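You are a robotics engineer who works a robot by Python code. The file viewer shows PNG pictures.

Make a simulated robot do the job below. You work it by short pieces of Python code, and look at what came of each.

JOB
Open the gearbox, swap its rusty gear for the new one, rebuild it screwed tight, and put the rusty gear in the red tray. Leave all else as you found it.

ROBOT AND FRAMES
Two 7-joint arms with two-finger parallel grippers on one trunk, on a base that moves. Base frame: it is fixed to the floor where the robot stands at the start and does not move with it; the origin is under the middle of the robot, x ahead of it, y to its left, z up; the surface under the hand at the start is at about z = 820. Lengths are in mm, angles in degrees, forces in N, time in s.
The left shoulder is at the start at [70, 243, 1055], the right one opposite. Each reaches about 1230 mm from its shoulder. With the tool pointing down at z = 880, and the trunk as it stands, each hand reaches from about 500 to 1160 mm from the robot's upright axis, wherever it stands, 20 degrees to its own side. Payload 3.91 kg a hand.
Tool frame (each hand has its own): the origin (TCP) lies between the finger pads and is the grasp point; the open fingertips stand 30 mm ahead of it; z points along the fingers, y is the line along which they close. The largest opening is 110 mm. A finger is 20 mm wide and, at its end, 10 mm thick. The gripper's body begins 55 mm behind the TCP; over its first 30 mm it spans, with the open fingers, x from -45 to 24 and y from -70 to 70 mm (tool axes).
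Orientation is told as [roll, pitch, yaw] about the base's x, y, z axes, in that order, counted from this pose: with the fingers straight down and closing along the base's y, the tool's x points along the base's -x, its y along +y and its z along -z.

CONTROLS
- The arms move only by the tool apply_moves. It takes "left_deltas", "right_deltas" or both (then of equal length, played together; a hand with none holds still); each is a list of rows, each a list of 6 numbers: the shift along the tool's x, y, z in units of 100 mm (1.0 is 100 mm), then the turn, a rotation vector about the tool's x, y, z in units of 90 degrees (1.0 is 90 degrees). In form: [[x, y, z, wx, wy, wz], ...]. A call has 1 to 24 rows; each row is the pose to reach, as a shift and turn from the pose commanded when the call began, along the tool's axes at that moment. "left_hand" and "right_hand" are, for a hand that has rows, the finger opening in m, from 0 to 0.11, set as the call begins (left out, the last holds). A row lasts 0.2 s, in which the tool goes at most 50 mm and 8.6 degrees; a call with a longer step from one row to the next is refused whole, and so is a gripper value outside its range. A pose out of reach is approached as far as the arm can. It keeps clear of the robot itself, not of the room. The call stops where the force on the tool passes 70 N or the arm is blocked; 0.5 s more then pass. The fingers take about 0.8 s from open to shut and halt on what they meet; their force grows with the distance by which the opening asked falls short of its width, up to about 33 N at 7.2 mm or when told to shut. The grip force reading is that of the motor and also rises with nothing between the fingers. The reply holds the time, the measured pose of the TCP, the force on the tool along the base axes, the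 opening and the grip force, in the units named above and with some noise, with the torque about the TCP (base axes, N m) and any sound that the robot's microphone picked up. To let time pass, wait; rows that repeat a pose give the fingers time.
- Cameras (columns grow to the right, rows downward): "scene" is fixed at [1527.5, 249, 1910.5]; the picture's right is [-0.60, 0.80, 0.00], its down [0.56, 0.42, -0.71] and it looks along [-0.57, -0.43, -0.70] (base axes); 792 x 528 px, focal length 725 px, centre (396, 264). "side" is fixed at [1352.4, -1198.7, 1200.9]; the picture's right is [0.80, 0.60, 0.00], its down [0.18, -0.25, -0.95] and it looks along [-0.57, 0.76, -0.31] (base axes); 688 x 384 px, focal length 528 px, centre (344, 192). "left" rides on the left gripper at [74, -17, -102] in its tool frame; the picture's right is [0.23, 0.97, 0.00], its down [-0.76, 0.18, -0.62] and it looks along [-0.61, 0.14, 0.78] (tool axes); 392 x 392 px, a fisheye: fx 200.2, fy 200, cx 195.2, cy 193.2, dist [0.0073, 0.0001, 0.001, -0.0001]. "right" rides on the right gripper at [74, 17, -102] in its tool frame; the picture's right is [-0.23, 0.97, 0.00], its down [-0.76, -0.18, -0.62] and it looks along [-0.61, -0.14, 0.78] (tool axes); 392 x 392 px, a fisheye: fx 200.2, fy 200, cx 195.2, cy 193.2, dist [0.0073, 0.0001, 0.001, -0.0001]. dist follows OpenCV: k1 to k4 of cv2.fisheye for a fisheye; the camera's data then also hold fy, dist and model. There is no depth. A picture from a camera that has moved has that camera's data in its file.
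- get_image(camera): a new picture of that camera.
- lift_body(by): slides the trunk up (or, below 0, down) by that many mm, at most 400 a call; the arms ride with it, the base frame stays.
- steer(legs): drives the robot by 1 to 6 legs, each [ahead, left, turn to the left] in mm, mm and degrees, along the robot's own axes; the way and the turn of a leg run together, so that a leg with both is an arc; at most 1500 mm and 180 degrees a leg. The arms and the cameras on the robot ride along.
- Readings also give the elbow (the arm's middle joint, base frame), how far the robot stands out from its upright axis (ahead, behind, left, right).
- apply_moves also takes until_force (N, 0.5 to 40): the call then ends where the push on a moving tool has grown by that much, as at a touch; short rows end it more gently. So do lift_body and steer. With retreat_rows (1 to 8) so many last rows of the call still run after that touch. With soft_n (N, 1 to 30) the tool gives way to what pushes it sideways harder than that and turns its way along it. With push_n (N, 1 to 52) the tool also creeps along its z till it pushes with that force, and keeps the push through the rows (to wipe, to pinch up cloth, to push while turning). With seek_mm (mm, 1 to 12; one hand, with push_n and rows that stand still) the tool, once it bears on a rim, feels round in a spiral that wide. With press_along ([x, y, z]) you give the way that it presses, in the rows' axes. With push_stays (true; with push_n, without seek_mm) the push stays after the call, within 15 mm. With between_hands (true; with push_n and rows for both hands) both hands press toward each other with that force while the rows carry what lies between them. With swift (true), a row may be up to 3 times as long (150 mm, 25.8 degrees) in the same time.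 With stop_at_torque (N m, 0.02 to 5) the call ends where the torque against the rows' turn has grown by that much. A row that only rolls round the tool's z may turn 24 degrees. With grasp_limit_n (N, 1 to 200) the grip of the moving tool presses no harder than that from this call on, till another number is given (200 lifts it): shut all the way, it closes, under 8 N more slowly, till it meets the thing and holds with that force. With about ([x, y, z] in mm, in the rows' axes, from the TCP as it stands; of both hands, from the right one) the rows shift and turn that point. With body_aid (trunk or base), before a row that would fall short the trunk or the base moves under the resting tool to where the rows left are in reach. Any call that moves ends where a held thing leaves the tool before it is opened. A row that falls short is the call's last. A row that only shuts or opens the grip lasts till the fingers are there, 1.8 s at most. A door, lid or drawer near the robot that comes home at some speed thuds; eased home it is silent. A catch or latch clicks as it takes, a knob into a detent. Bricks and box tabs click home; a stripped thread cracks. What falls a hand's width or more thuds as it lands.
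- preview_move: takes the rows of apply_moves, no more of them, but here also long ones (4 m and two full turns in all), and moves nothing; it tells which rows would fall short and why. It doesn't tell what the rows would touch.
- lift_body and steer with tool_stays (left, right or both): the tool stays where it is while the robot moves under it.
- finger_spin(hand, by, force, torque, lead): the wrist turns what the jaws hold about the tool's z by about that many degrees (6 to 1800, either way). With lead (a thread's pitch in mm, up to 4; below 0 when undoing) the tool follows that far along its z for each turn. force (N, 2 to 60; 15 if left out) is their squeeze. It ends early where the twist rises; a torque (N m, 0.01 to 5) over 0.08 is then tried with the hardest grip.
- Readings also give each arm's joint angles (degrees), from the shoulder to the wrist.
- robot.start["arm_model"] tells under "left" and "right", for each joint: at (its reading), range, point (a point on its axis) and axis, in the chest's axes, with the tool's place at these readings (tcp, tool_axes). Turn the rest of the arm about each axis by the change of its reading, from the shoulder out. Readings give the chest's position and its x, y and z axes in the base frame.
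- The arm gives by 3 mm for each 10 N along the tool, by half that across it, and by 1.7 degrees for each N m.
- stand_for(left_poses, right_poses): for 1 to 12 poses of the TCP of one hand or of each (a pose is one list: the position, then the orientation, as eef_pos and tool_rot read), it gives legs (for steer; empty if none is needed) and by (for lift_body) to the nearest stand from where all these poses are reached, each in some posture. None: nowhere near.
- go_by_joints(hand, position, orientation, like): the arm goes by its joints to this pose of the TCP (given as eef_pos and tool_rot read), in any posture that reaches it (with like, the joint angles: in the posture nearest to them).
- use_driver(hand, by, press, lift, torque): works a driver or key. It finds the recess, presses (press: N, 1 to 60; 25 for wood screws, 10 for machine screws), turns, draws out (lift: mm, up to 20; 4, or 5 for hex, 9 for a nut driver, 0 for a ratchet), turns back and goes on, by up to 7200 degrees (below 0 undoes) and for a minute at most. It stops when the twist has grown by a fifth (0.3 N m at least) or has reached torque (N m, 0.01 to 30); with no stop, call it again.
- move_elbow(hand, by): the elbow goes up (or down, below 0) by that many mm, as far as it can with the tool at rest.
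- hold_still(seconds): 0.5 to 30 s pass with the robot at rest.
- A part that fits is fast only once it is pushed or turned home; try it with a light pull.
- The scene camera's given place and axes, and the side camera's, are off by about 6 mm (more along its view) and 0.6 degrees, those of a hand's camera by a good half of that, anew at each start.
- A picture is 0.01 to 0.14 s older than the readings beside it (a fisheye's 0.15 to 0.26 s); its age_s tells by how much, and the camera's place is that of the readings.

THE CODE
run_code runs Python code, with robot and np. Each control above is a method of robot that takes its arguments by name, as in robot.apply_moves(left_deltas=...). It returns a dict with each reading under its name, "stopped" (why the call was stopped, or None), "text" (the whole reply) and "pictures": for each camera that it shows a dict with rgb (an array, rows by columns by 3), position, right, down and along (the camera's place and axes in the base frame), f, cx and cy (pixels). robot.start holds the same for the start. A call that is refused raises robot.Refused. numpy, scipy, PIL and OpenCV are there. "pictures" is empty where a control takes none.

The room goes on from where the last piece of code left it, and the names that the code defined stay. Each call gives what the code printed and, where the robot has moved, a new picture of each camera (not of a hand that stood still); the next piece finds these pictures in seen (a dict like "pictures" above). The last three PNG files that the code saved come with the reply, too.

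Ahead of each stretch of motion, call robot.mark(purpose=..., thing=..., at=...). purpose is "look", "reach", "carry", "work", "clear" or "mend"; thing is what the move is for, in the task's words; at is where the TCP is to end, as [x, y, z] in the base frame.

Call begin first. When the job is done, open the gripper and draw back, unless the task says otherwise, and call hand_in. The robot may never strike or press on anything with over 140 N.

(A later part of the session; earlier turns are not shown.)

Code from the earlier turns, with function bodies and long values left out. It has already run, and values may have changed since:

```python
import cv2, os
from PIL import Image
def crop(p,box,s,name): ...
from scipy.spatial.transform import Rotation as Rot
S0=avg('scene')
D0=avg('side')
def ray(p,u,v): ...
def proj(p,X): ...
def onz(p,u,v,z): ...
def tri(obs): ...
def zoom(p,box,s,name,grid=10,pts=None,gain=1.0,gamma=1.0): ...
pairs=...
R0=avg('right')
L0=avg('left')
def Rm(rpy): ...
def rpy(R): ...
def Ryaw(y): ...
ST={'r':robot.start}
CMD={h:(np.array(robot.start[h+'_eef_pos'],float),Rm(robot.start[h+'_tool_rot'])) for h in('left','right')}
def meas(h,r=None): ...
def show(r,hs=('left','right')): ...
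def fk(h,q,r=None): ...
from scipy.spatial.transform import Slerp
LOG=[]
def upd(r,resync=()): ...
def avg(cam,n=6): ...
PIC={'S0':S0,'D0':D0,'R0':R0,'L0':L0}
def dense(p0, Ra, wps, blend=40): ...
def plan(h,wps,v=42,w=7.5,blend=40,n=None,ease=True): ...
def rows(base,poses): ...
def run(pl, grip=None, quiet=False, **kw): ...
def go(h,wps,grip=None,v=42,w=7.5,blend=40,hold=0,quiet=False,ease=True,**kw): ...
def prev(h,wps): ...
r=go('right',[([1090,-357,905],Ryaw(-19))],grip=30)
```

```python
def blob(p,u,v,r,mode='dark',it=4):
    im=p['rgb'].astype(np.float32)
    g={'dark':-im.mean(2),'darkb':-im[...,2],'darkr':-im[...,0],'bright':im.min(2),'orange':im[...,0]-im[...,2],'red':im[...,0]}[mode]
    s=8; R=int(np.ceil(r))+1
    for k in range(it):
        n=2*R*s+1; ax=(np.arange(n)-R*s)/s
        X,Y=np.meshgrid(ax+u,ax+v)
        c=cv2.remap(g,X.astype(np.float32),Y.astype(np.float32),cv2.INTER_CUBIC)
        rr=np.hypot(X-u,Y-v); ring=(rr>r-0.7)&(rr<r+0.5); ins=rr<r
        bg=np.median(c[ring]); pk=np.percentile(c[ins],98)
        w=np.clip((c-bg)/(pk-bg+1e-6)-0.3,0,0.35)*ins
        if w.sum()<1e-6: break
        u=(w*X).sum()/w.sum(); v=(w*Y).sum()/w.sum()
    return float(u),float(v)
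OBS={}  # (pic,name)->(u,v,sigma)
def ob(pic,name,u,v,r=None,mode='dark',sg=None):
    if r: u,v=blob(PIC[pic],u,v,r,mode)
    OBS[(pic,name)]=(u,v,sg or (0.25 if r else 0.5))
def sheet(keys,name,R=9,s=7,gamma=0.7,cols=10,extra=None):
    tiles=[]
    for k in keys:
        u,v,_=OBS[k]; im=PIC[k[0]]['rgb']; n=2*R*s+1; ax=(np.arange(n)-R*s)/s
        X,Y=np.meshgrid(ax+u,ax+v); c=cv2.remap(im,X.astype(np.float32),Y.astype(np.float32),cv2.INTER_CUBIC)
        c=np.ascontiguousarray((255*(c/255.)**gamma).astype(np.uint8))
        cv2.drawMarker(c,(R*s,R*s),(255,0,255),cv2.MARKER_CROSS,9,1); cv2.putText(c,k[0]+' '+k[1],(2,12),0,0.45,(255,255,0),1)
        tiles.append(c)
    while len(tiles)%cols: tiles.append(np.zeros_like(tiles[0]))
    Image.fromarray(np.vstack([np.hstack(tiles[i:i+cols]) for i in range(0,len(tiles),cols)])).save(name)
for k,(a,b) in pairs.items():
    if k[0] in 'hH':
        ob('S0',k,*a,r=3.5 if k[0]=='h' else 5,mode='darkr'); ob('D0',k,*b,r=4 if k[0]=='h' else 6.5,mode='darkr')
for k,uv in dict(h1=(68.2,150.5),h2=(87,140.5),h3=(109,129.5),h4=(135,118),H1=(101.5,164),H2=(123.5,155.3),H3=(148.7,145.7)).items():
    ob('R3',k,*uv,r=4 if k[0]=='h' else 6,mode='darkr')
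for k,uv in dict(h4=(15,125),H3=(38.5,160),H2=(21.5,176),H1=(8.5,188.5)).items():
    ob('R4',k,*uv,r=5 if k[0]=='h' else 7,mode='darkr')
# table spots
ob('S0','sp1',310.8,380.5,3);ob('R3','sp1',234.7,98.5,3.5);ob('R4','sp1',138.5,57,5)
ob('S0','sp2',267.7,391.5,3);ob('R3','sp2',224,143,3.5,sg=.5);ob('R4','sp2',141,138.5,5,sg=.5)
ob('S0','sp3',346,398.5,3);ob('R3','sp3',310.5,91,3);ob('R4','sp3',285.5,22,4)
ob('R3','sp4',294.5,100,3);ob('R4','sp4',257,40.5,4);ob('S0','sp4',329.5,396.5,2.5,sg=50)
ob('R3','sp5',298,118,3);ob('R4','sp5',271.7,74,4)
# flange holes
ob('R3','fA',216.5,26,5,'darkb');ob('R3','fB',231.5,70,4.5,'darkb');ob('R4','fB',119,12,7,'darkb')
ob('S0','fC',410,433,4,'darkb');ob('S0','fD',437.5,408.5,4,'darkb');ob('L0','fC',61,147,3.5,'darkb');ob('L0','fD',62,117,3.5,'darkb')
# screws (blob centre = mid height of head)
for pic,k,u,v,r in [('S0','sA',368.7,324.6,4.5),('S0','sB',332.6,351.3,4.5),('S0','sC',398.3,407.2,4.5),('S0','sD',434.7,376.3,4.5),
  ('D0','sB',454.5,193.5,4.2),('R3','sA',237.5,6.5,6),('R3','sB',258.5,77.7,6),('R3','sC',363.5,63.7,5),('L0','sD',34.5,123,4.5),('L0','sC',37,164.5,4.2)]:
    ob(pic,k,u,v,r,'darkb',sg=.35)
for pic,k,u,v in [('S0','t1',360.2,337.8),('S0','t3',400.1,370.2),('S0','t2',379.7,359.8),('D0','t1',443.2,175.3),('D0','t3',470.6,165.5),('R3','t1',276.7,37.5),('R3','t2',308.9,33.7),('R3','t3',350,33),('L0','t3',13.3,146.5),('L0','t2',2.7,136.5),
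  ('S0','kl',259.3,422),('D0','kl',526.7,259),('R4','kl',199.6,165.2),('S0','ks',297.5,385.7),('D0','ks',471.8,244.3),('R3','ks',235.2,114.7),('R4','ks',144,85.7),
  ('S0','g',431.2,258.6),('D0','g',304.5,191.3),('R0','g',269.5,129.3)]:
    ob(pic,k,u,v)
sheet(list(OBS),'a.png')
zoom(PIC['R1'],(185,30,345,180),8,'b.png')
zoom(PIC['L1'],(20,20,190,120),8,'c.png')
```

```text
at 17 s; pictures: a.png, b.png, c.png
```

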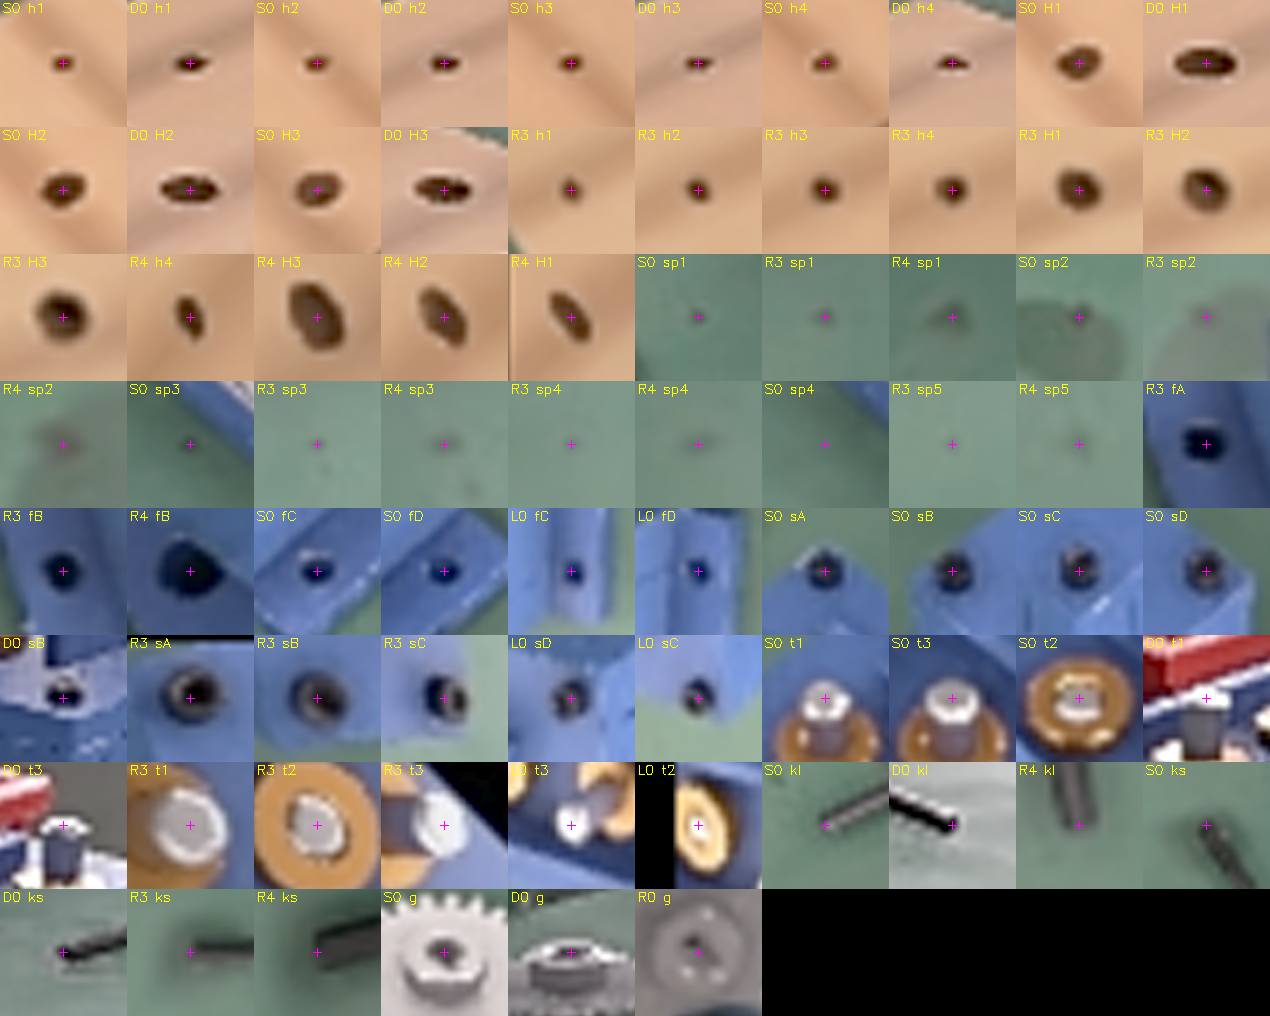

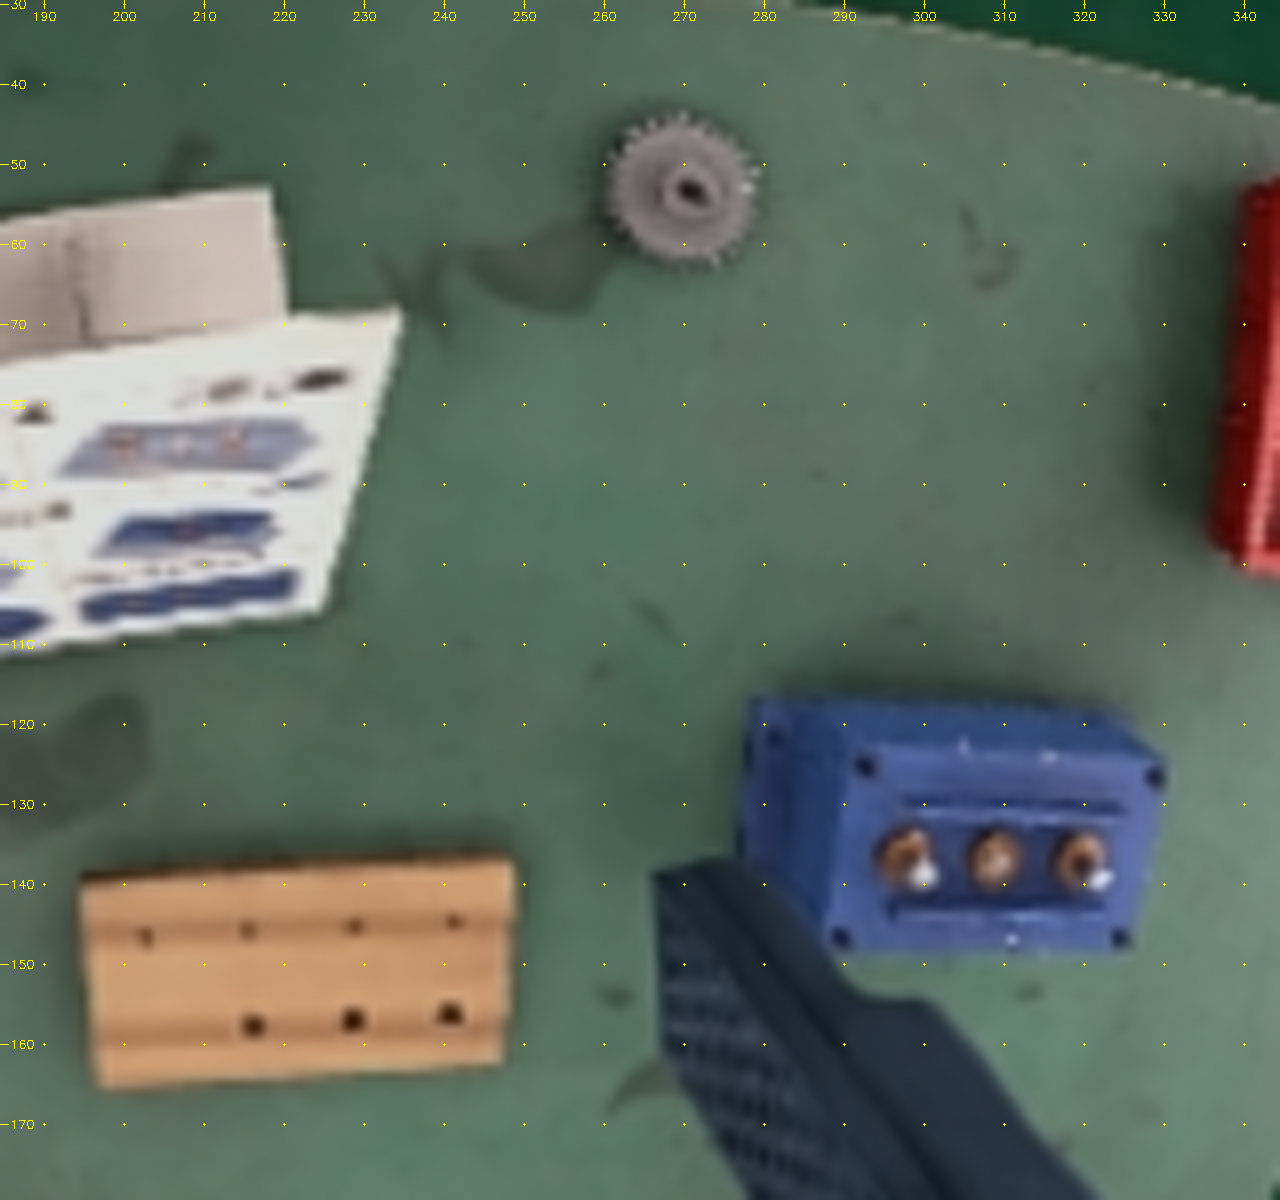

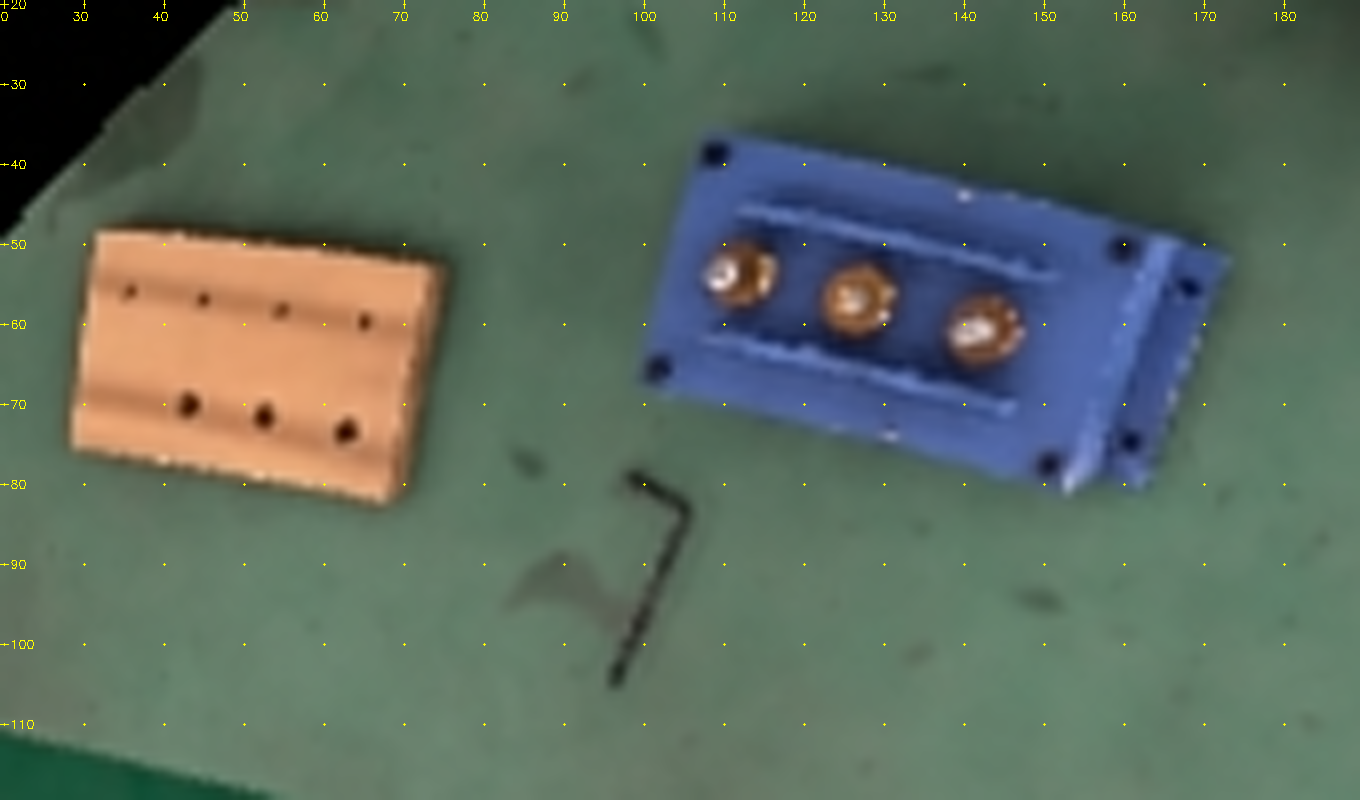

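```python
from scipy.optimize import least_squares
OBS.pop(('S0','sp4'))
for pic,lst in {'R1':dict(h1=(202.7,146.5),h2=(215.5,145.7),h3=(228.8,145.2),h4=(241.3,144.6),H1=(216.2,157.7),H2=(228.6,157),H3=(240.7,156.3)),
                'L1':dict(h1=(35.7,56),h2=(45,57),h3=(54.7,58.2),h4=(65,59.7),H1=(43.2,70),H2=(52.5,71.5),H3=(62.7,73.3))}.items():
    for k,uv in lst.items(): ob(pic,k,*uv,r=2.5 if k[0]=='h' else 3,mode='darkr',sg=.3)
for pic,lst in {'R1':dict(sA=(292.7,125.2),sB=(289.6,146.6),sC=(324.6,146.6),sD=(329,126.5)),'L1':dict(sA=(109,38.6),sB=(101.8,65.5),sC=(150.6,77.5),sD=(160,50.5),fC=(160.8,74.6),fD=(168,55.3))}.items():
    for k,uv in lst.items(): ob(pic,k,*uv,r=2.6,mode='darkb',sg=.35)
ob('R1','g',270.7,53.4);ob('R1','t1',300,138.7);ob('R1','t3',322,139.2);ob('L1','t1',109.6,53.6);ob('L1','kl',96.3,105);ob('L1','ks',98.2,79)
FOBS=[] # (pic, hand, sx, sy, gap, u, v, sigma)
FOBS+=[('R4','right',1,-1,29.8,170.5,157,.7),('R4','right',-1,-1,29.8,177.5,178,1.2),('R4','right',1,1,29.8,212.7,147.8,.7),
       ('R3','right',1,1,60,233.3,143.5,.7),('R3','right',1,-1,60,152.5,162,.7),('R3','right',-1,-1,60,159.7,181.5,1.2),('R1','right',1,1,110,266,138.5,.7),('R1','right',-1,1,110,267.3,160.5,1.2)]
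CAL={c:np.zeros(6) for c in('left','right','scene','side')}; PD={}; PT={}; FP=np.array([10.,30.])
def axes(p): return np.array([p['right'],p['down'],p['along']]).T
def cal(p,c=None,d=None):
    c=CAL[p['cam']] if c is None else c
    A=axes(p); q=dict(p); q['position']=p['position']+A@c[:3]; A=A@Rot.from_rotvec(np.radians(c[3:])).as_matrix()
    if d is not None:
        q['position']=q['position']+d[:3]; A=Rot.from_rotvec(np.radians(d[3:])).as_matrix()@A
    q['right'],q['down'],q['along']=A.T
    return q
def C(k): return cal(PIC[k],None,PD.get(k))
def toolpose(p,h=None):
    return meas(h or p['cam'],p['rd'])
for k in('R0','L0'): PIC[k]['rd']={a:b for a,b in robot.start.items() if a not in('pictures',)}
# nominal camera-in-tool pose
NOM={}
for h,k in(('right','R1'),('left','L1')):
    T=[];AA=[]
    for kk,p in PIC.items():
        if p['cam']==h:
            t,R=toolpose(p); T.append(R.T@(p['position']-t)); AA.append(R.T@axes(p))
    print(h,np.round(T,2)); NOM[h]=(np.mean(T,0),Rot.from_matrix(np.array(AA)).mean().as_matrix())
def toolcam(h,c=None):
    p=dict(PIC['R1' if h=='right' else 'L1']); p['position']=NOM[h][0]; p['right'],p['down'],p['along']=NOM[h][1].T
    return cal(p,c)
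def BA(extra=None,verbose=True):
    global FP
    names=sorted({k[1] for k in OBS}); names=[n for n in names if sum(k[1]==n for k in OBS)>=2 or n in PT]
    pics=sorted({k[0] for k in OBS if PIC[k[0]]['cam'] in('left','right')}); cams=list(CAL)
    for n in names:
        if n not in PT: PT[n]=tri([(C(k[0]),*v[:2]) for k,v in OBS.items() if k[1]==n])[0]
    x0=np.r_[np.ravel([CAL[c] for c in cams]),np.ravel([PD.get(k,np.zeros(6)) for k in pics]),np.ravel([PT[n] for n in names]),FP]
    byp={}
    for k,v in OBS.items():
        if k[1] in names: byp.setdefault(k[0],[]).append((names.index(k[1]),*v))
    byp={k:np.array(v) for k,v in byp.items()}
    def unp(x):
        a=6*len(cams);b=a+6*len(pics)
        return dict(zip(cams,x[:a].reshape(-1,6))),dict(zip(pics,x[a:b].reshape(-1,6))),x[b:-2].reshape(-1,3),x[-2:]
    def res(x,det=False):
        cc,pd,X,fp=unp(x); o=[];D={}
        for k,a in byp.items():
            q=cal(PIC[k],cc[PIC[k]['cam']],pd.get(k)); e=proj(q,X[a[:,0].astype(int)])-a[:,1:3]
            o.append((e/a[:,3:4]).ravel())
            if det: D.update({(k,names[int(i)]):ee for i,ee in zip(a[:,0],e)})
        tc={h:toolcam(h,cc[h]) for h in('left','right')}
        for k,h,sx,sy,g,u,v,sg in FOBS:
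            e=proj(tc[h],[sx*fp[0],sy*g/2,fp[1]])-[u,v]; o.append(e/sg)
            if det: D[(k,'f%d%d'%(sx,sy))]=e
        for c in cams: o.append(cc[c]/(np.r_[[2.5]*3,[.35]*3] if c in('left','right') else np.r_[6,6,12,[.6]*3]))
        for k in pics: o.append(pd[k]/np.r_[[.25]*3,[.07]*3])
        o.append((fp-[10,30])/.5)
        if extra: o.append(np.ravel(extra(dict(zip(names,X)))))
        return D if det else np.concatenate(o)
    s=least_squares(res,x0,loss='soft_l1',f_scale=1.5,x_scale='jac')
    cc,pd,X,FP=unp(s.x); CAL.update(cc);PD.update(pd);PT.update(dict(zip(names,X)))
    sd=np.sqrt(np.diag(np.linalg.pinv(s.jac.T@s.jac))); sc,_,sX,_=unp(sd)
    if verbose:
        print('cost',round(s.cost,1),'n',len(s.fun)-len(x0),'FP',FP.round(1))
        for c in cams: print(c,cc[c].round(2),sc[c].round(2))
        for n,x,e in zip(names,X,sX): print(' ',n,x.round(1),e.round(1))
        print({k:e.round(1).tolist() for k,e in res(s.x,True).items() if np.abs(e).max()>0.7})
def level(X):
    o=[]
    for grp in(['h1','h2','h3','h4','H1','H2','H3'],['sA','sB','sC','sD'],['t1','t3'],['sp1','sp2','sp3','sp4','sp5'],['fA','fB','fC','fD']):
        z=np.array([X[n][2] for n in grp if n in X]); o+=list((z-z.mean())/.15)
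    return o
BA(level)
```

```text
right [[  73.54   19.63 -100.77]
 [  73.38   16.83 -101.59]
 [  73.79   18.52 -101.26]
 [  73.99   17.41 -100.32]
 [  74.56   16.21 -102.27]]
left [[  75.96  -17.52 -101.67]
 [  73.56  -18.22 -100.38]]
cost 268.2 n 170 FP [ 9.7 29.9]
left [-0.58  1.34  1.74  0.04 -0.01 -0.08] [1.65 1.52 1.71 0.15 0.15 0.14]
right [-1.22 -1.22  2.62 -0.34  0.46  0.2 ] [0.41 0.52 1.02 0.12 0.11 0.13]
scene [-3.07  1.26 -1.39 -0.28 -0.24 -0.06] [3.97 4.01 3.11 0.17 0.17 0.14]
side [ 0.55  0.25  2.53 -0.22  0.08 -0.05] [2.86 2.97 2.85 0.18 0.18 0.17]
  H1 [ 986.9 -612.   836.1] [0.9 0.8 1.2]
  H2 [ 994.1 -562.6  836.1] [0.8 0.7 1.2]
  H3 [1001.5 -513.4  836.1] [0.8 0.6 1.1]
  fB [ 952.7 -345.8  825.9] [0.8 0.6 1.3]
  fC [ 980.3 -143.7  825.9] [0.9 0.8 1.3]
  fD [ 910.8 -133.7  825.9] [0.9 0.9 1.3]
  g [ 619.6 -353.7  838.5] [1.1 1.1 1.7]
  h1 [ 927.5 -653.7  836.1] [0.9 0.9 1.2]
  h2 [ 935.1 -604.3  836.1] [0.9 0.8 1.2]
  h3 [ 942.7 -555.   836.1] [0.8 0.7 1.2]
  h4 [ 950.1 -505.7  836.1] [0.8 0.6 1.1]
  kl [1119.2 -369.6  820.9] [0.9 0.8 1.3]
  ks [1021.5 -367.9  821.5] [0.7 0.6 1.4]
  sA [ 877.3 -315.3  892.4] [0.8 0.7 1.2]
  sB [ 963.9 -327.6  892.4] [0.7 0.6 1.2]
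  sC [ 986.9 -164.   892.4] [0.8 0.8 1.2]
  sD [ 898.8 -151.5  892.4] [0.9 0.8 1.2]
  sp1 [ 997.2 -357.   820. ] [0.7 0.5 1.3]
  sp2 [1062.4 -402.6  820. ] [0.8 0.7 1.3]
  sp3 [1029.9 -229.8  820.2] [0.7 0.8 1.3]
  sp4 [1036.2 -263.4  820.1] [0.7 0.7 1.3]
  sp5 [1069.6 -264.8  820.1] [0.8 0.7 1.3]
  t1 [ 923.8 -296.1  915.4] [0.8 0.7 1.2]
  t2 [ 930.4 -247.1  897.8] [0.8 0.8 1.3]
  t3 [ 937.7 -197.5  915.4] [0.8 0.9 1.2]
{('S0', 'sp3'): [6.7, 30.2], ('S0', 'kl'): [-0.8, -0.1], ('R3', 'fB'): [-0.8, 0.3], ('R1', 'sB'): [1.3, -1.0], ('R4', 'f1-1'): [1.0, -0.4], ('R4', 'f-1-1'): [1.1, -0.2], ('R4', 'f11'): [-0.9, 0.3], ('R3', 'f1-1'): [-0.3, -0.9], ('R3', 'f-1-1'): [0.7, 0.1]}
at 17 s; pictures: none, as the robot has not moved
```

```python
OBS.pop(('S0','sp3'))
for k in ['R0','R1','R2','R3','R4','L0','L1']:
    p=PIC[k];t,R=toolpose(p); print(k,p['position'].round(2),(R.T@(p['position']-t)).round(2),(R.T@axes(p)).T.round(4).tolist())
print(seen['right']['position'],seen['right']['along'],PIC['R4']['along']) if 'right' in seen else print(seen.keys())
p=robot.get_image(camera='right')['pictures']['right'];print(p['position'],p['along'],p['age_s'])
print(ST['r']['pictures'].keys())
for c,p in ST['r']['pictures'].items(): print(c,p['position'],p['along'])
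print(robot.preview_move(right_deltas=[[0,0,0.1,0,0,0]]).keys())
```

```text
R0 [ 465.9 -462.9 1186.7] [  73.54   19.63 -100.77] [[-0.2287, 0.9735, -0.0007], [-0.7612, -0.1792, -0.6232], [-0.6068, -0.142, 0.782]]
R1 [ 598.1 -616.2 1536.1] [  73.38   16.83 -101.59] [[-0.2253, 0.9743, 0.0017], [-0.7628, -0.1753, -0.6223], [-0.606, -0.1415, 0.7827]]
R2 [ 912.  -381.8 1133. ] [  73.79   18.52 -101.26] [[-0.2275, 0.9738, -0.0007], [-0.7611, -0.1783, -0.6236], [-0.6074, -0.1414, 0.7818]]
R3 [ 911.5 -381.3 1132.7] [  73.99   17.41 -100.32] [[-0.228, 0.9737, 0.0004], [-0.7612, -0.1778, -0.6237], [-0.6072, -0.1425, 0.7817]]
R4 [1024.2 -318.  1004.8] [  74.56   16.21 -102.27] [[-0.2269, 0.9739, -0.0023], [-0.7616, -0.1788, -0.623], [-0.6071, -0.1396, 0.7823]]
L0 [ 770.6  105.  1168.7] [  75.96  -17.52 -101.67] [[0.2263, 0.9741, 0.0012], [-0.7594, 0.1771, -0.6261], [-0.6101, 0.1406, 0.7798]]
L1 [ 903.3  -47.3 1517.4] [  73.56  -18.22 -100.38] [[0.2275, 0.9737, 0.0015], [-0.7609, 0.1787, -0.6239], [-0.6077, 0.1408, 0.7815]]
[1024.2 -318.  1004.8] [ 0.5278 -0.3264 -0.7842] [ 0.5278 -0.3264 -0.7842]
[1024.2 -318.  1004.8] [ 0.5278 -0.3264 -0.7842] 0.243
dict_keys([])
dict_keys(['stopped', 'text', 'every row is in reach', 'pictures'])
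at 17 s; pictures: scene, side
```

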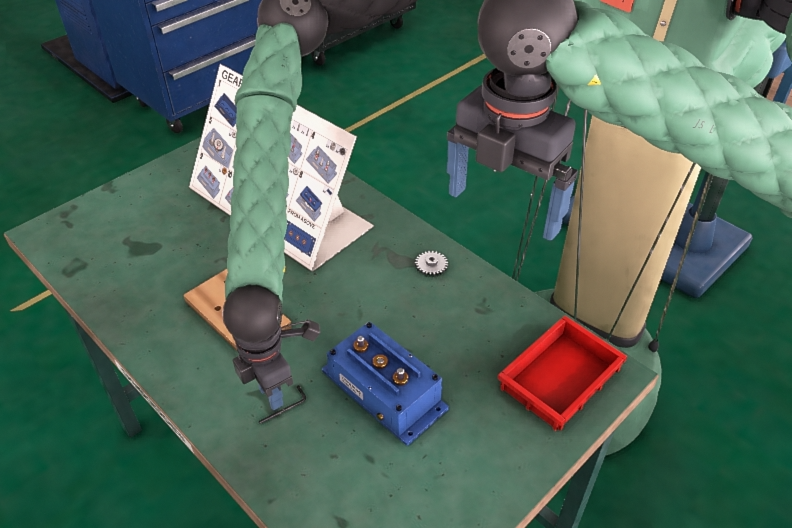

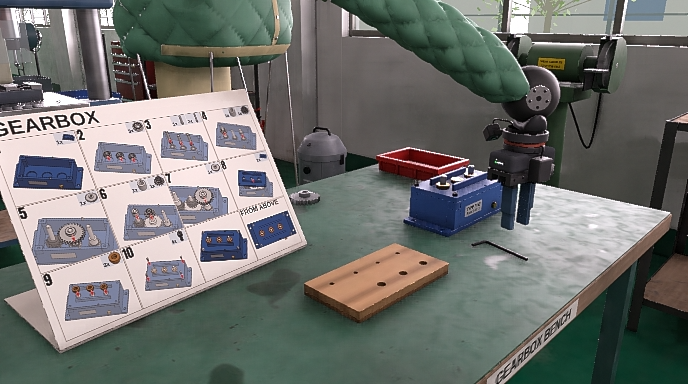

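```python
a=np.radians(13.13);b=np.radians(38.56)
for h,s in(('right',1),('left',-1)):
    rt=np.array([-s*np.sin(a),np.cos(a),0]); inn=-np.array([np.cos(a),s*np.sin(a),0])
    al=inn*np.sin(b)+np.array([0,0,np.cos(b)]); dn=inn*np.cos(b)-np.array([0,0,np.sin(b)])
    NOM[h]=(np.array([74.0,s*17.26,-101.6]),np.array([rt,dn,al]).T); print(NOM[h][1].T.round(4))
def toolpose(p):
    h=p['cam']; R=Rot.from_matrix(axes(p)@NOM[h][1].T).as_matrix(); return p['position']-R@NOM[h][0],R
def true(h):
    p=dict(robot.get_image(camera=h)['pictures'][h]);p['cam']=h; return toolpose(p)
def pt(h):
    t,R=true(h); print('  true',h,t.round(1),rpy(R).round(2),' cmd-true',(CMD[h][0]-t).round(1)); return t,R
for k in ['R0','R1','R2','R3','R4','L0','L1']:
    t,R=toolpose(PIC[k]);print(k,t.round(1),rpy(R).round(2))
import inspect
PSD=np.r_[[.08]*3,[.015]*3]
def BA(extra=None,verbose=True,only=None):
    global FP
    names=sorted({k[1] for k in OBS}); names=[n for n in names if sum(k[1]==n for k in OBS)>=2 or n in PT]
    cams=list(CAL)
    for n in names:
        if n not in PT: PT[n]=tri([(C(k[0]),*v[:2]) for k,v in OBS.items() if k[1]==n])[0]
    x0=np.r_[np.ravel([CAL[c] for c in cams]),np.ravel([PT[n] for n in names]),FP]
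    byp={}
    for k,v in OBS.items():
        if k[1] in names: byp.setdefault(k[0],[]).append((names.index(k[1]),*v))
    byp={k:np.array(v) for k,v in byp.items()}
    def unp(x):
        a=6*len(cams)
        return dict(zip(cams,x[:a].reshape(-1,6))),x[a:-2].reshape(-1,3),x[-2:]
    def res(x,det=False):
        cc,X,fp=unp(x); o=[];D={}
        for k,a in byp.items():
            q=cal(PIC[k],cc[PIC[k]['cam']]); e=proj(q,X[a[:,0].astype(int)])-a[:,1:3]
            o.append((e/a[:,3:4]).ravel())
            if det: D.update({(k,names[int(i)]):ee for i,ee in zip(a[:,0],e)})
        tc={h:toolcam(h,cc[h]) for h in('left','right')}
        for k,h,sx,sy,g,u,v,sg in FOBS:
            e=proj(tc[h],[sx*fp[0],sy*g/2,fp[1]])-[u,v]; o.append(e/sg)
            if det: D[(k,'f%d%d'%(sx,sy))]=e
        for c in cams: o.append(cc[c]/(np.r_[[2.5]*3,[.35]*3] if c in('left','right') else np.r_[6,6,12,[.6]*3]))
        o.append((fp-[10,30])/.5)
        if extra: o.append(np.ravel(extra(dict(zip(names,X)))))
        return D if det else np.concatenate(o)
    s=least_squares(res,x0,loss='soft_l1',f_scale=1.5,x_scale='jac')
    cc,X,FP=unp(s.x); CAL.update(cc);PT.update(dict(zip(names,X)))
    sd=np.sqrt(np.diag(np.linalg.pinv(s.jac.T@s.jac))); sc,sX,_=unp(sd)
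    if verbose:
        print('cost',round(s.cost,1),'n',len(s.fun)-len(x0),'FP',FP.round(1))
        for c in cams: print(c,cc[c].round(2),sc[c].round(2))
        for n,x,e in zip(names,X,sX):
            if only is None or n in only: print(' ',n,x.round(1),e.round(1))
        print({k:e.round(1).tolist() for k,e in res(s.x,True).items() if np.abs(e).max()>0.8})
PD.clear()
BA(level)
for uv in [(199.6,165.2),(195,145),(190.5,123),(186.3,103),(183.2,88),(144,85.7),(168,79.2)]: print(onz(C('R4'),*uv,PT['sp1'][2]+2.5).round(1))
```

```text
[[-0.2272  0.9739  0.    ]
 [-0.7615 -0.1776 -0.6233]
 [-0.607  -0.1416  0.782 ]]
[[ 0.2272  0.9739  0.    ]
 [-0.7615  0.1776 -0.6233]
 [-0.607   0.1416  0.782 ]]
R0 [ 539.7 -480.1 1085. ] [0.04 0.1  0.01]
R1 [ 671.6 -633.2 1434.1] [0.12 0.29 0.01]
R2 [ 980.  -416.9 1031.8] [ -0.27  -0.23 -13.92]
R3 [ 979.4 -416.4 1031.5] [ -0.23  -0.22 -13.94]
R4 [1088.5 -357.8  902.9] [  0.03   0.2  -18.58]
L0 [ 844.6  122.3 1067.1] [ 0.08 -0.01 -0.06]
L1 [ 976.8  -29.7 1415.5] [0.13 0.25 0.12]
cost 105.7 n 168 FP [ 9.7 29.9]
left [-4.55  1.55  0.89  0.02  0.35 -0.02] [1.97 1.34 1.52 0.1  0.15 0.12]
right [-1.15 -1.86  3.07 -0.48  0.66  0.14] [0.33 0.47 1.03 0.08 0.06 0.11]
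scene [-3.28 -4.25  5.35 -0.55 -0.27 -0.16] [4.1  4.32 3.21 0.18 0.18 0.14]
side [ 5.8   0.56  9.14 -0.19 -0.09 -0.19] [2.9  3.   2.88 0.19 0.18 0.18]
  H1 [ 988.3 -609.3  836.9] [0.8 0.7 1. ]
  H2 [ 995.3 -560.3  836.9] [0.7 0.7 1. ]
  H3 [1002.5 -511.4  837. ] [0.7 0.6 1. ]
  fB [ 953.5 -345.7  826.7] [0.7 0.5 1.3]
  fC [ 980.3 -144.2  826.7] [0.8 0.8 1.3]
  fD [ 911.1 -134.4  826.7] [0.8 0.9 1.3]
  g [ 621.  -352.7  838. ] [1.2 1.3 1.7]
  h1 [ 929.6 -650.7  836.9] [0.9 0.8 1. ]
  h2 [ 937.  -601.6  836.9] [0.8 0.7 1. ]
  h3 [ 944.3 -552.7  836.9] [0.7 0.6 1. ]
  h4 [ 951.5 -503.9  836.9] [0.7 0.6 1. ]
  kl [1118.8 -368.7  822.2] [0.8 0.8 1.3]
  ks [1021.9 -367.1  822.9] [0.7 0.6 1.3]
  sA [ 878.4 -314.9  893.3] [0.7 0.6 1.1]
  sB [ 964.4 -326.9  893.3] [0.7 0.7 1.1]
  sC [ 986.7 -164.3  893.3] [0.8 0.8 1.1]
  sD [ 899.1 -152.3  893.3] [0.9 0.9 1.1]
  sp1 [ 997.8 -356.5  820.6] [0.6 0.5 1.2]
  sp2 [1062.8 -401.5  820.6] [0.7 0.7 1.2]
  sp3 [1029.8 -229.8  820.6] [0.6 0.6 1.2]
  sp4 [1036.2 -263.5  820.6] [0.6 0.5 1.2]
  sp5 [1069.4 -264.8  820.6] [0.6 0.5 1.2]
  t1 [ 924.4 -295.8  916.1] [0.7 0.7 1.2]
  t2 [ 930.8 -246.8  898.7] [0.8 0.8 1.3]
  t3 [ 937.8 -197.7  916.2] [0.8 0.8 1.1]
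{('S0', 'g'): [0.9, -0.1], ('R3', 'sp3'): [-1.0, -0.0], ('R3', 'sp4'): [-1.0, 0.1], ('R3', 'sp5'): [-0.9, -0.0], ('R3', 'fB'): [-1.7, 0.5], ('R3', 'ks'): [-1.1, 0.3], ('R4', 'sp2'): [0.9, 0.3], ('R1', 'h1'): [1.2, 0.2], ('R1', 'h2'): [1.3, 0.2], ('R1', 'H1'): [0.8, -0.2], ('R1', 'sB'): [1.7, -1.0], ('R1', 'g'): [1.4, -0.1], ('R4', 'f1-1'): [0.9, -0.4], ('R4', 'f-1-1'): [1.0, -0.2], ('R4', 'f11'): [-0.9, 0.3], ('R3', 'f1-1'): [-0.4, -1.0], ('R1', 'f-11'): [-0.1, 0.8]}
[1118.  -369.2  823.1]
[1095.8 -361.2  823.1]
[1074.2 -352.8  823.1]
[1056.  -345.8  823.1]
[1042.9 -340.7  823.1]
[1021.7 -367.7  823.1]
[1029.  -347.2  823.1]
at 17 s; pictures: none, as the robot has not moved
```

```python
def sync(h): CMD[h]=true(h); return CMD[h]
Lk=np.array([np.cos(np.radians(-20.8)),np.sin(np.radians(-20.8)),0])
KEYG=np.array([1118,-369.2,0])-17*Lk
robot.mark(purpose='reach',thing='hex key',at=[KEYG[0],KEYG[1],851])
sync('right')
r=go('right',[(KEYG+[0,0,875],Ryaw(-20.8)),(KEYG+[0,0,855.5],Ryaw(-20.8))],grip=22,v=25)
pt('right'); PIC['R5']=avg('right'); sync('right')
r=go('right',[(KEYG+[0,0,847],Ryaw(-20.8))],v=1.5,until_force=2.5,ease=False)
pt('right'); PIC['R6']=avg('right')
zoom(PIC['R6'],(110,20,290,250),5,'a.png')
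```

```text
t 17.8 stopped None
  right [1104.1, -363.1, 854.8] [-0.1, 0.2, -21.2] F [0.3, -0.8, -0.3] M [0.01, -0.01, -0.01] gap 22.1 g 0.1
     q [81.9, 21.5, -120.5, 55.1, -76.3, 57.9, -126.9] elb [708.1, -563.2, 1309.5]
  >> ["right joints allow a turn about the tool's z of: [300.0, -40.0]"]
  true right [1103.4 -362.8  856.1] [-2.00e-02  2.70e-01 -2.11e+01]  cmd-true [-1.3 -0.4 -0.6]
t 19.6 stopped stopped in row 6 (right hand): the force on the tool changed by as much as was asked; the commanded pose now lies on the row's line, as far along as the tool got
  right [1101.6, -362.3, 850.5] [-0.1, 0.2, -21.2] F [-1.6, -0.3, 1.7] M [-0.02, 0.0, 0.0] gap 22.1 g 0.1
     q [81.6, 21.5, -120.6, 55.1, -76.5, 57.6, -126.8] elb [706.4, -561.1, 1309.1]
  >> ["right joints allow a turn about the tool's z of: [300.0, -40.0]", "stopped in row 6 (right hand): the force on the tool changed by as much as was asked; the commanded pose now lies on the row's line, as far along as the tool got"]
  true right [1102.2 -363.   850.4] [ -0.07   0.19 -20.98]  cmd-true [-0.6  0.7  0.1]
at 20 s; pictures: scene, right, side, a.png
```

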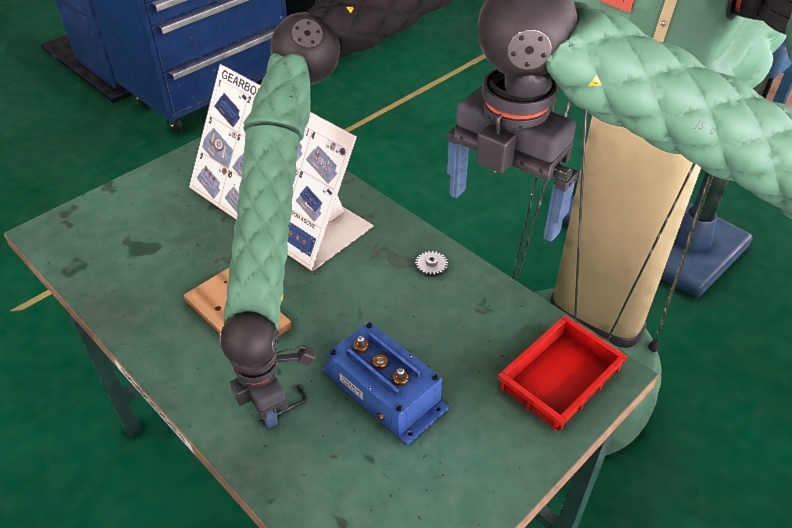

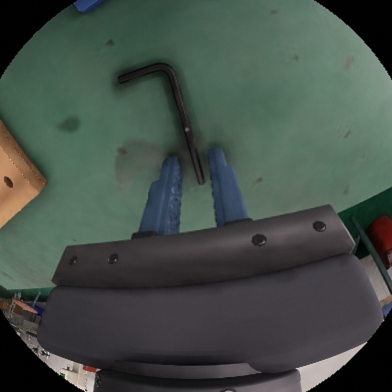

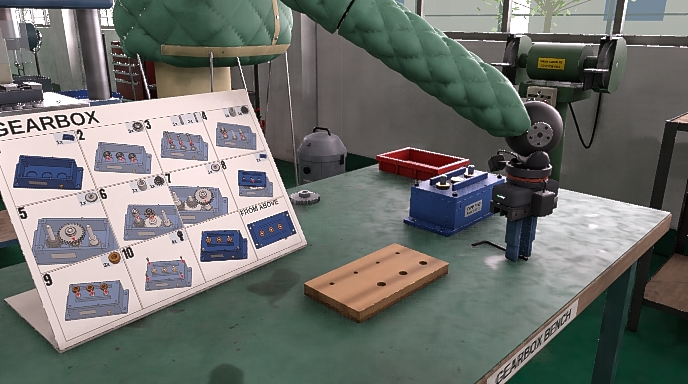

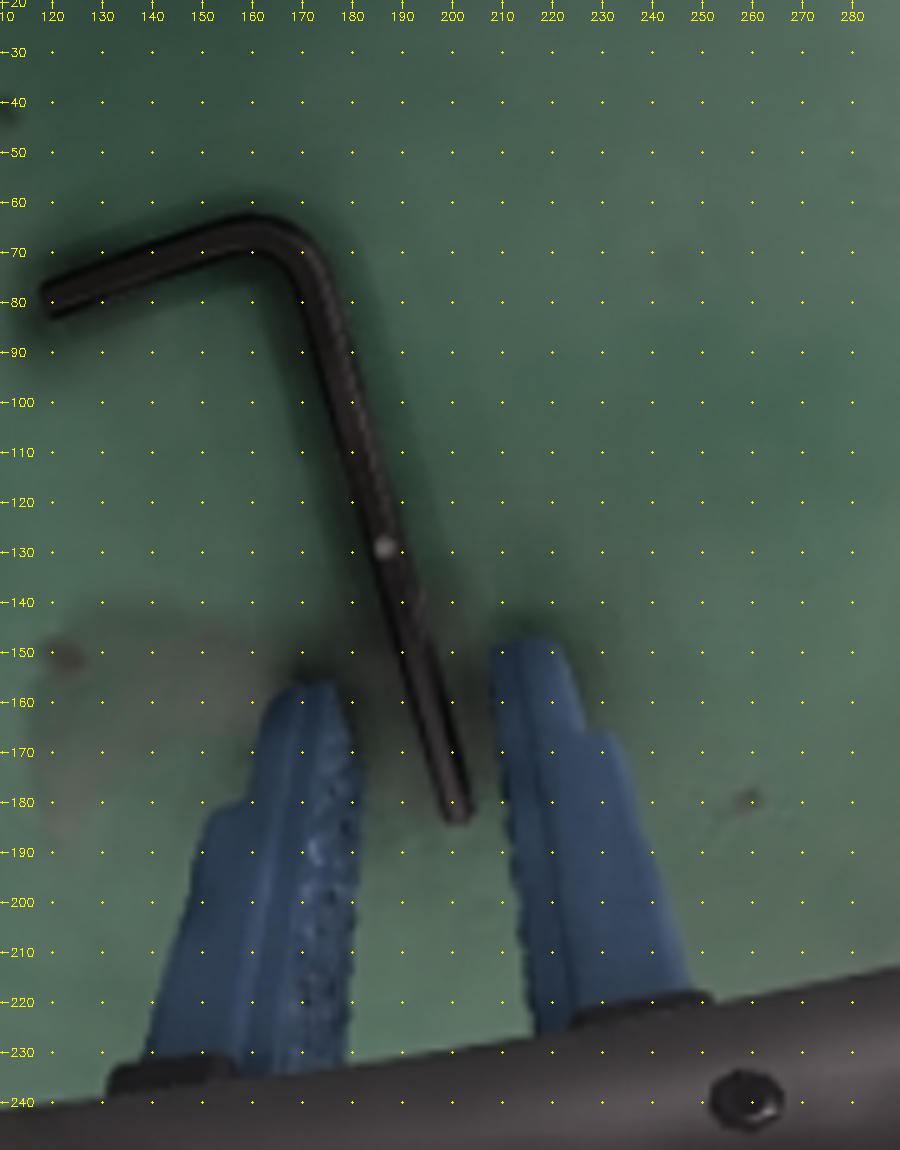

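```python
robot.mark(purpose='reach',thing='hex key',at=[1102,-363,851])
t,R=sync('right')
r=run({'right':[(t+[0,0,0.6],R)]*4},{'right':0})
PIC['R7']=avg('right'); pt('right')
def Rx(d): return Rot.from_euler('x',d,degrees=True).as_matrix()
def Rz(d): return Rot.from_euler('z',d,degrees=True).as_matrix()
phi=10
RR_h=Rz(phi)@Rx(45)@Ryaw(-90); RL_h=Rz(phi)@Rx(-45)@Ryaw(0)
print(RR_h.round(2),RL_h.round(2),sep='\n')
Hk=np.array([1040,-330,985.]) # key grasp point
pR=Hk-27.5*RR_h[:,2]; pL=Hk+RR_h[:,0]*62
print(pR,pL)
prev('right',[(t+[0,0,50],R),(pR,RR_h)]); sync('left'); prev('left',[(pL-RL_h[:,2]*70,RL_h),(pL,RL_h)])
zoom(PIC['R7'],(110,20,290,250),5,'a.png')
```

```text
t 21.6 stopped None
  right [1101.1, -362.7, 850.9] [0.1, -0.2, -21.0] F [0.0, 0.0, -0.1] M [-0.03, 0.0, 0.03] gap 4.2 g 33.5
     q [81.7, 21.7, -120.6, 55.6, -76.8, 57.2, -126.4] elb [706.6, -563.2, 1309.7]
  >> ["right joints allow a turn about the tool's z of: [300.0, -40.0]"]
  true right [1102.2 -362.3  852.6] [  0.19  -0.1  -21.05]  cmd-true [-0.  -0.7 -1.6]
[[-0.12  0.98 -0.12]
 [ 0.7   0.17  0.7 ]
 [ 0.71  0.   -0.71]]
[[-0.98 -0.12  0.12]
 [-0.17  0.7  -0.7 ]
 [ 0.   -0.71 -0.71]]
[1043.37666461 -349.15001661 1004.44543648] [1032.38715615 -286.8254171  1028.84062043]
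every row is in reach
left hand would fall short: row 2 (row 2: the arm would meet the other arm; short by 22.0 mm and 0.0 degrees; the last pose is in reach with the trunk moved by 50.0 mm; with body_aid the robot looks for a place from which the rows are in reach)
at 22 s; pictures: scene, right, side, a.png
```

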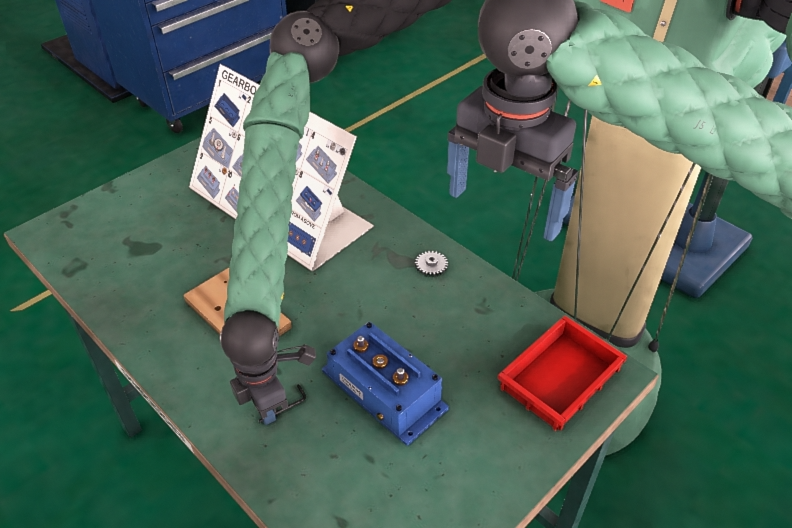

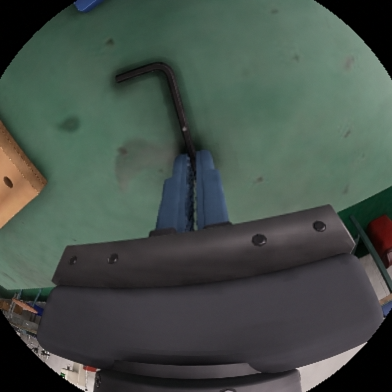

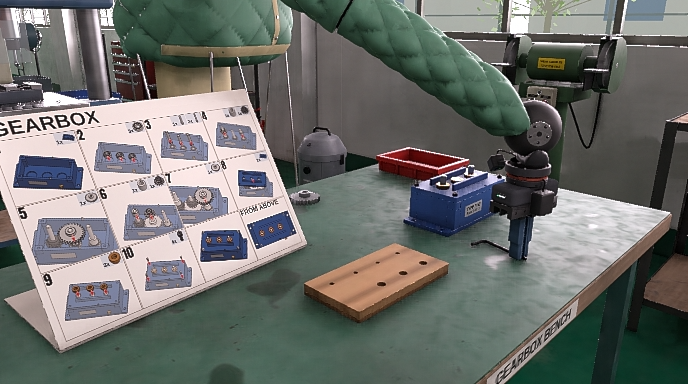

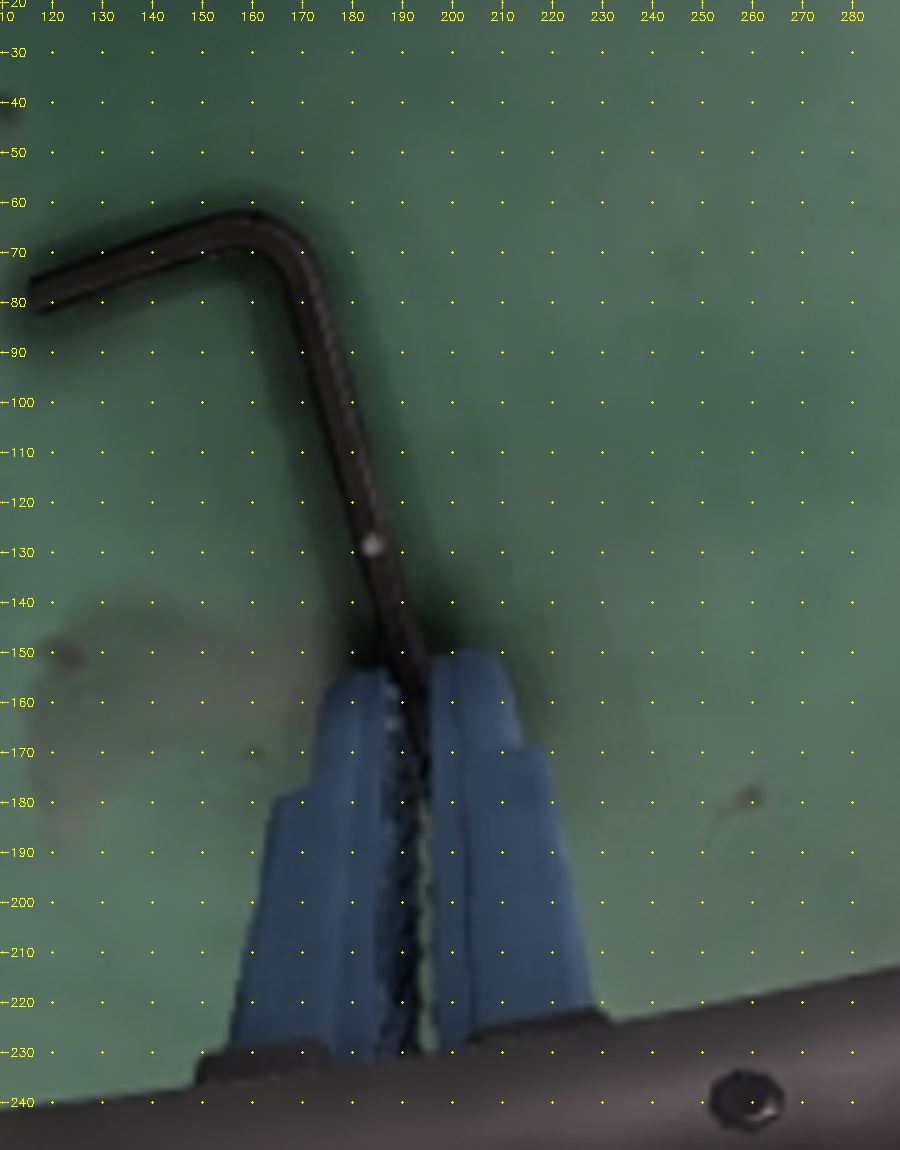

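```python
def ortho(p,z,x0,x1,y0,y1,s=2):
    X,Y=np.meshgrid(np.arange(x0,x1,1/s),np.arange(y0,y1,1/s),indexing='ij')
    uv=proj(p,np.c_[X.ravel(),Y.ravel(),np.full(X.size,z)]).reshape(*X.shape,2).astype(np.float32)
    return cv2.remap(p['rgb'],uv[...,0],uv[...,1],cv2.INTER_CUBIC)
for k in ['R4','R5','R6','R7']:
    q=C(k); o=[]
    for n in ['sp1','sp2','sp3','sp4','sp5','H3']:
        u,v=proj(q,PT[n])
        if 8<u<384 and 8<v<384:
            uu,vv=blob(q,u,v,6 if n!='H3' else 8,'dark'); o.append((n,round(uu,1),round(vv,1),(onz(q,uu,vv,PT[n][2])-PT[n])[:2].round(1).tolist()))
    print(k,toolpose(PIC[k])[0].round(1),rpy(toolpose(PIC[k])[1]).round(2),o)
for r in LOG[-5:]: print(r['right_eef_pos'],r['right_tool_rot'],r['right_joint angles'],fk('right',r['right_joint angles'],r)[0].round(1),r['chest position'],r['chest axes'][2])
```

```text
R4 [1088.5 -357.8  902.9] [  0.03   0.2  -18.58] [('sp1', 138.8, 57.2, [-0.1, -0.4]), ('sp2', 141.6, 138.5, [-0.7, -0.7]), ('sp3', 285.9, 21.9, [-0.0, -0.2]), ('sp4', 256.9, 40.9, [-0.0, -0.2]), ('sp5', 271.9, 74.3, [-0.1, -0.2]), ('H3', 38.6, 159.5, [-0.5, -0.5])]
R5 [1103.4 -362.8  856.1] [-2.00e-02  2.70e-01 -2.11e+01] [('sp1', 113.7, 40.1, [1.3, 2.8]), ('sp2', 125.1, 145.1, [-0.5, 3.5]), ('sp4', 268.7, 11.2, [0.7, 0.7]), ('sp5', 290.2, 54.8, [-0.2, 0.6]), ('H3', 11.9, 175.8, [0.9, 6.0])]
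R6 [1102.2 -363.   850.4] [ -0.07   0.19 -20.98] [('sp1', 109.9, 42.0, [1.1, 1.1]), ('sp2', 122.8, 151.0, [-0.2, 1.5]), ('sp4', 273.3, 11.6, [0.8, 0.4]), ('sp5', 295.2, 57.6, [0.3, 0.3])]
R7 [1102.2 -362.3  852.6] [  0.19  -0.1  -21.05] [('sp1', 109.9, 41.5, [0.6, 1.8]), ('sp2', 122.9, 150.8, [0.2, 1.4]), ('sp4', 273.8, 11.1, [0.9, 2.6]), ('sp5', 295.7, 57.4, [1.1, 2.5])]
[979.4, -416.4, 1032.7] [-0.2, -0.2, -13.9] [100.6, 39.6, -125.1, 90.9, -82.1, 61.6, -118.9] [ 972.6 -416.5 1040.1] [146.1, -151.9, 1402.4] [0.0116, -0.0008, 0.9999]
[1089.3, -357.2, 902.3] [-0.1, 0.2, -18.6] [86.5, 24.2, -121.6, 62.9, -76.9, 58.9, -125.1] [1085.  -356.1  913.5] [147.3, -150.2, 1403.1] [0.0123, -0.0001, 0.9999]
[1104.1, -363.1, 854.8] [-0.1, 0.2, -21.2] [81.9, 21.5, -120.5, 55.1, -76.3, 57.9, -126.9] [1100.5 -361.9  866. ] [147.4, -150.0, 1403.1] [0.0123, 0.0001, 0.9999]
[1101.6, -362.3, 850.5] [-0.1, 0.2, -21.2] [81.6, 21.5, -120.6, 55.1, -76.5, 57.6, -126.8] [1098.4 -362.5  860.6] [147.4, -150.0, 1403.0] [0.0123, 0.0001, 0.9999]
[1101.1, -362.7, 850.9] [0.1, -0.2, -21.0] [81.7, 21.7, -120.6, 55.6, -76.8, 57.2, -126.4] [1097.8 -361.8  861.2] [147.4, -150.0, 1403.1] [0.0123, 0.0001, 0.9999]
at 22 s; pictures: none, as the robot has not moved
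```

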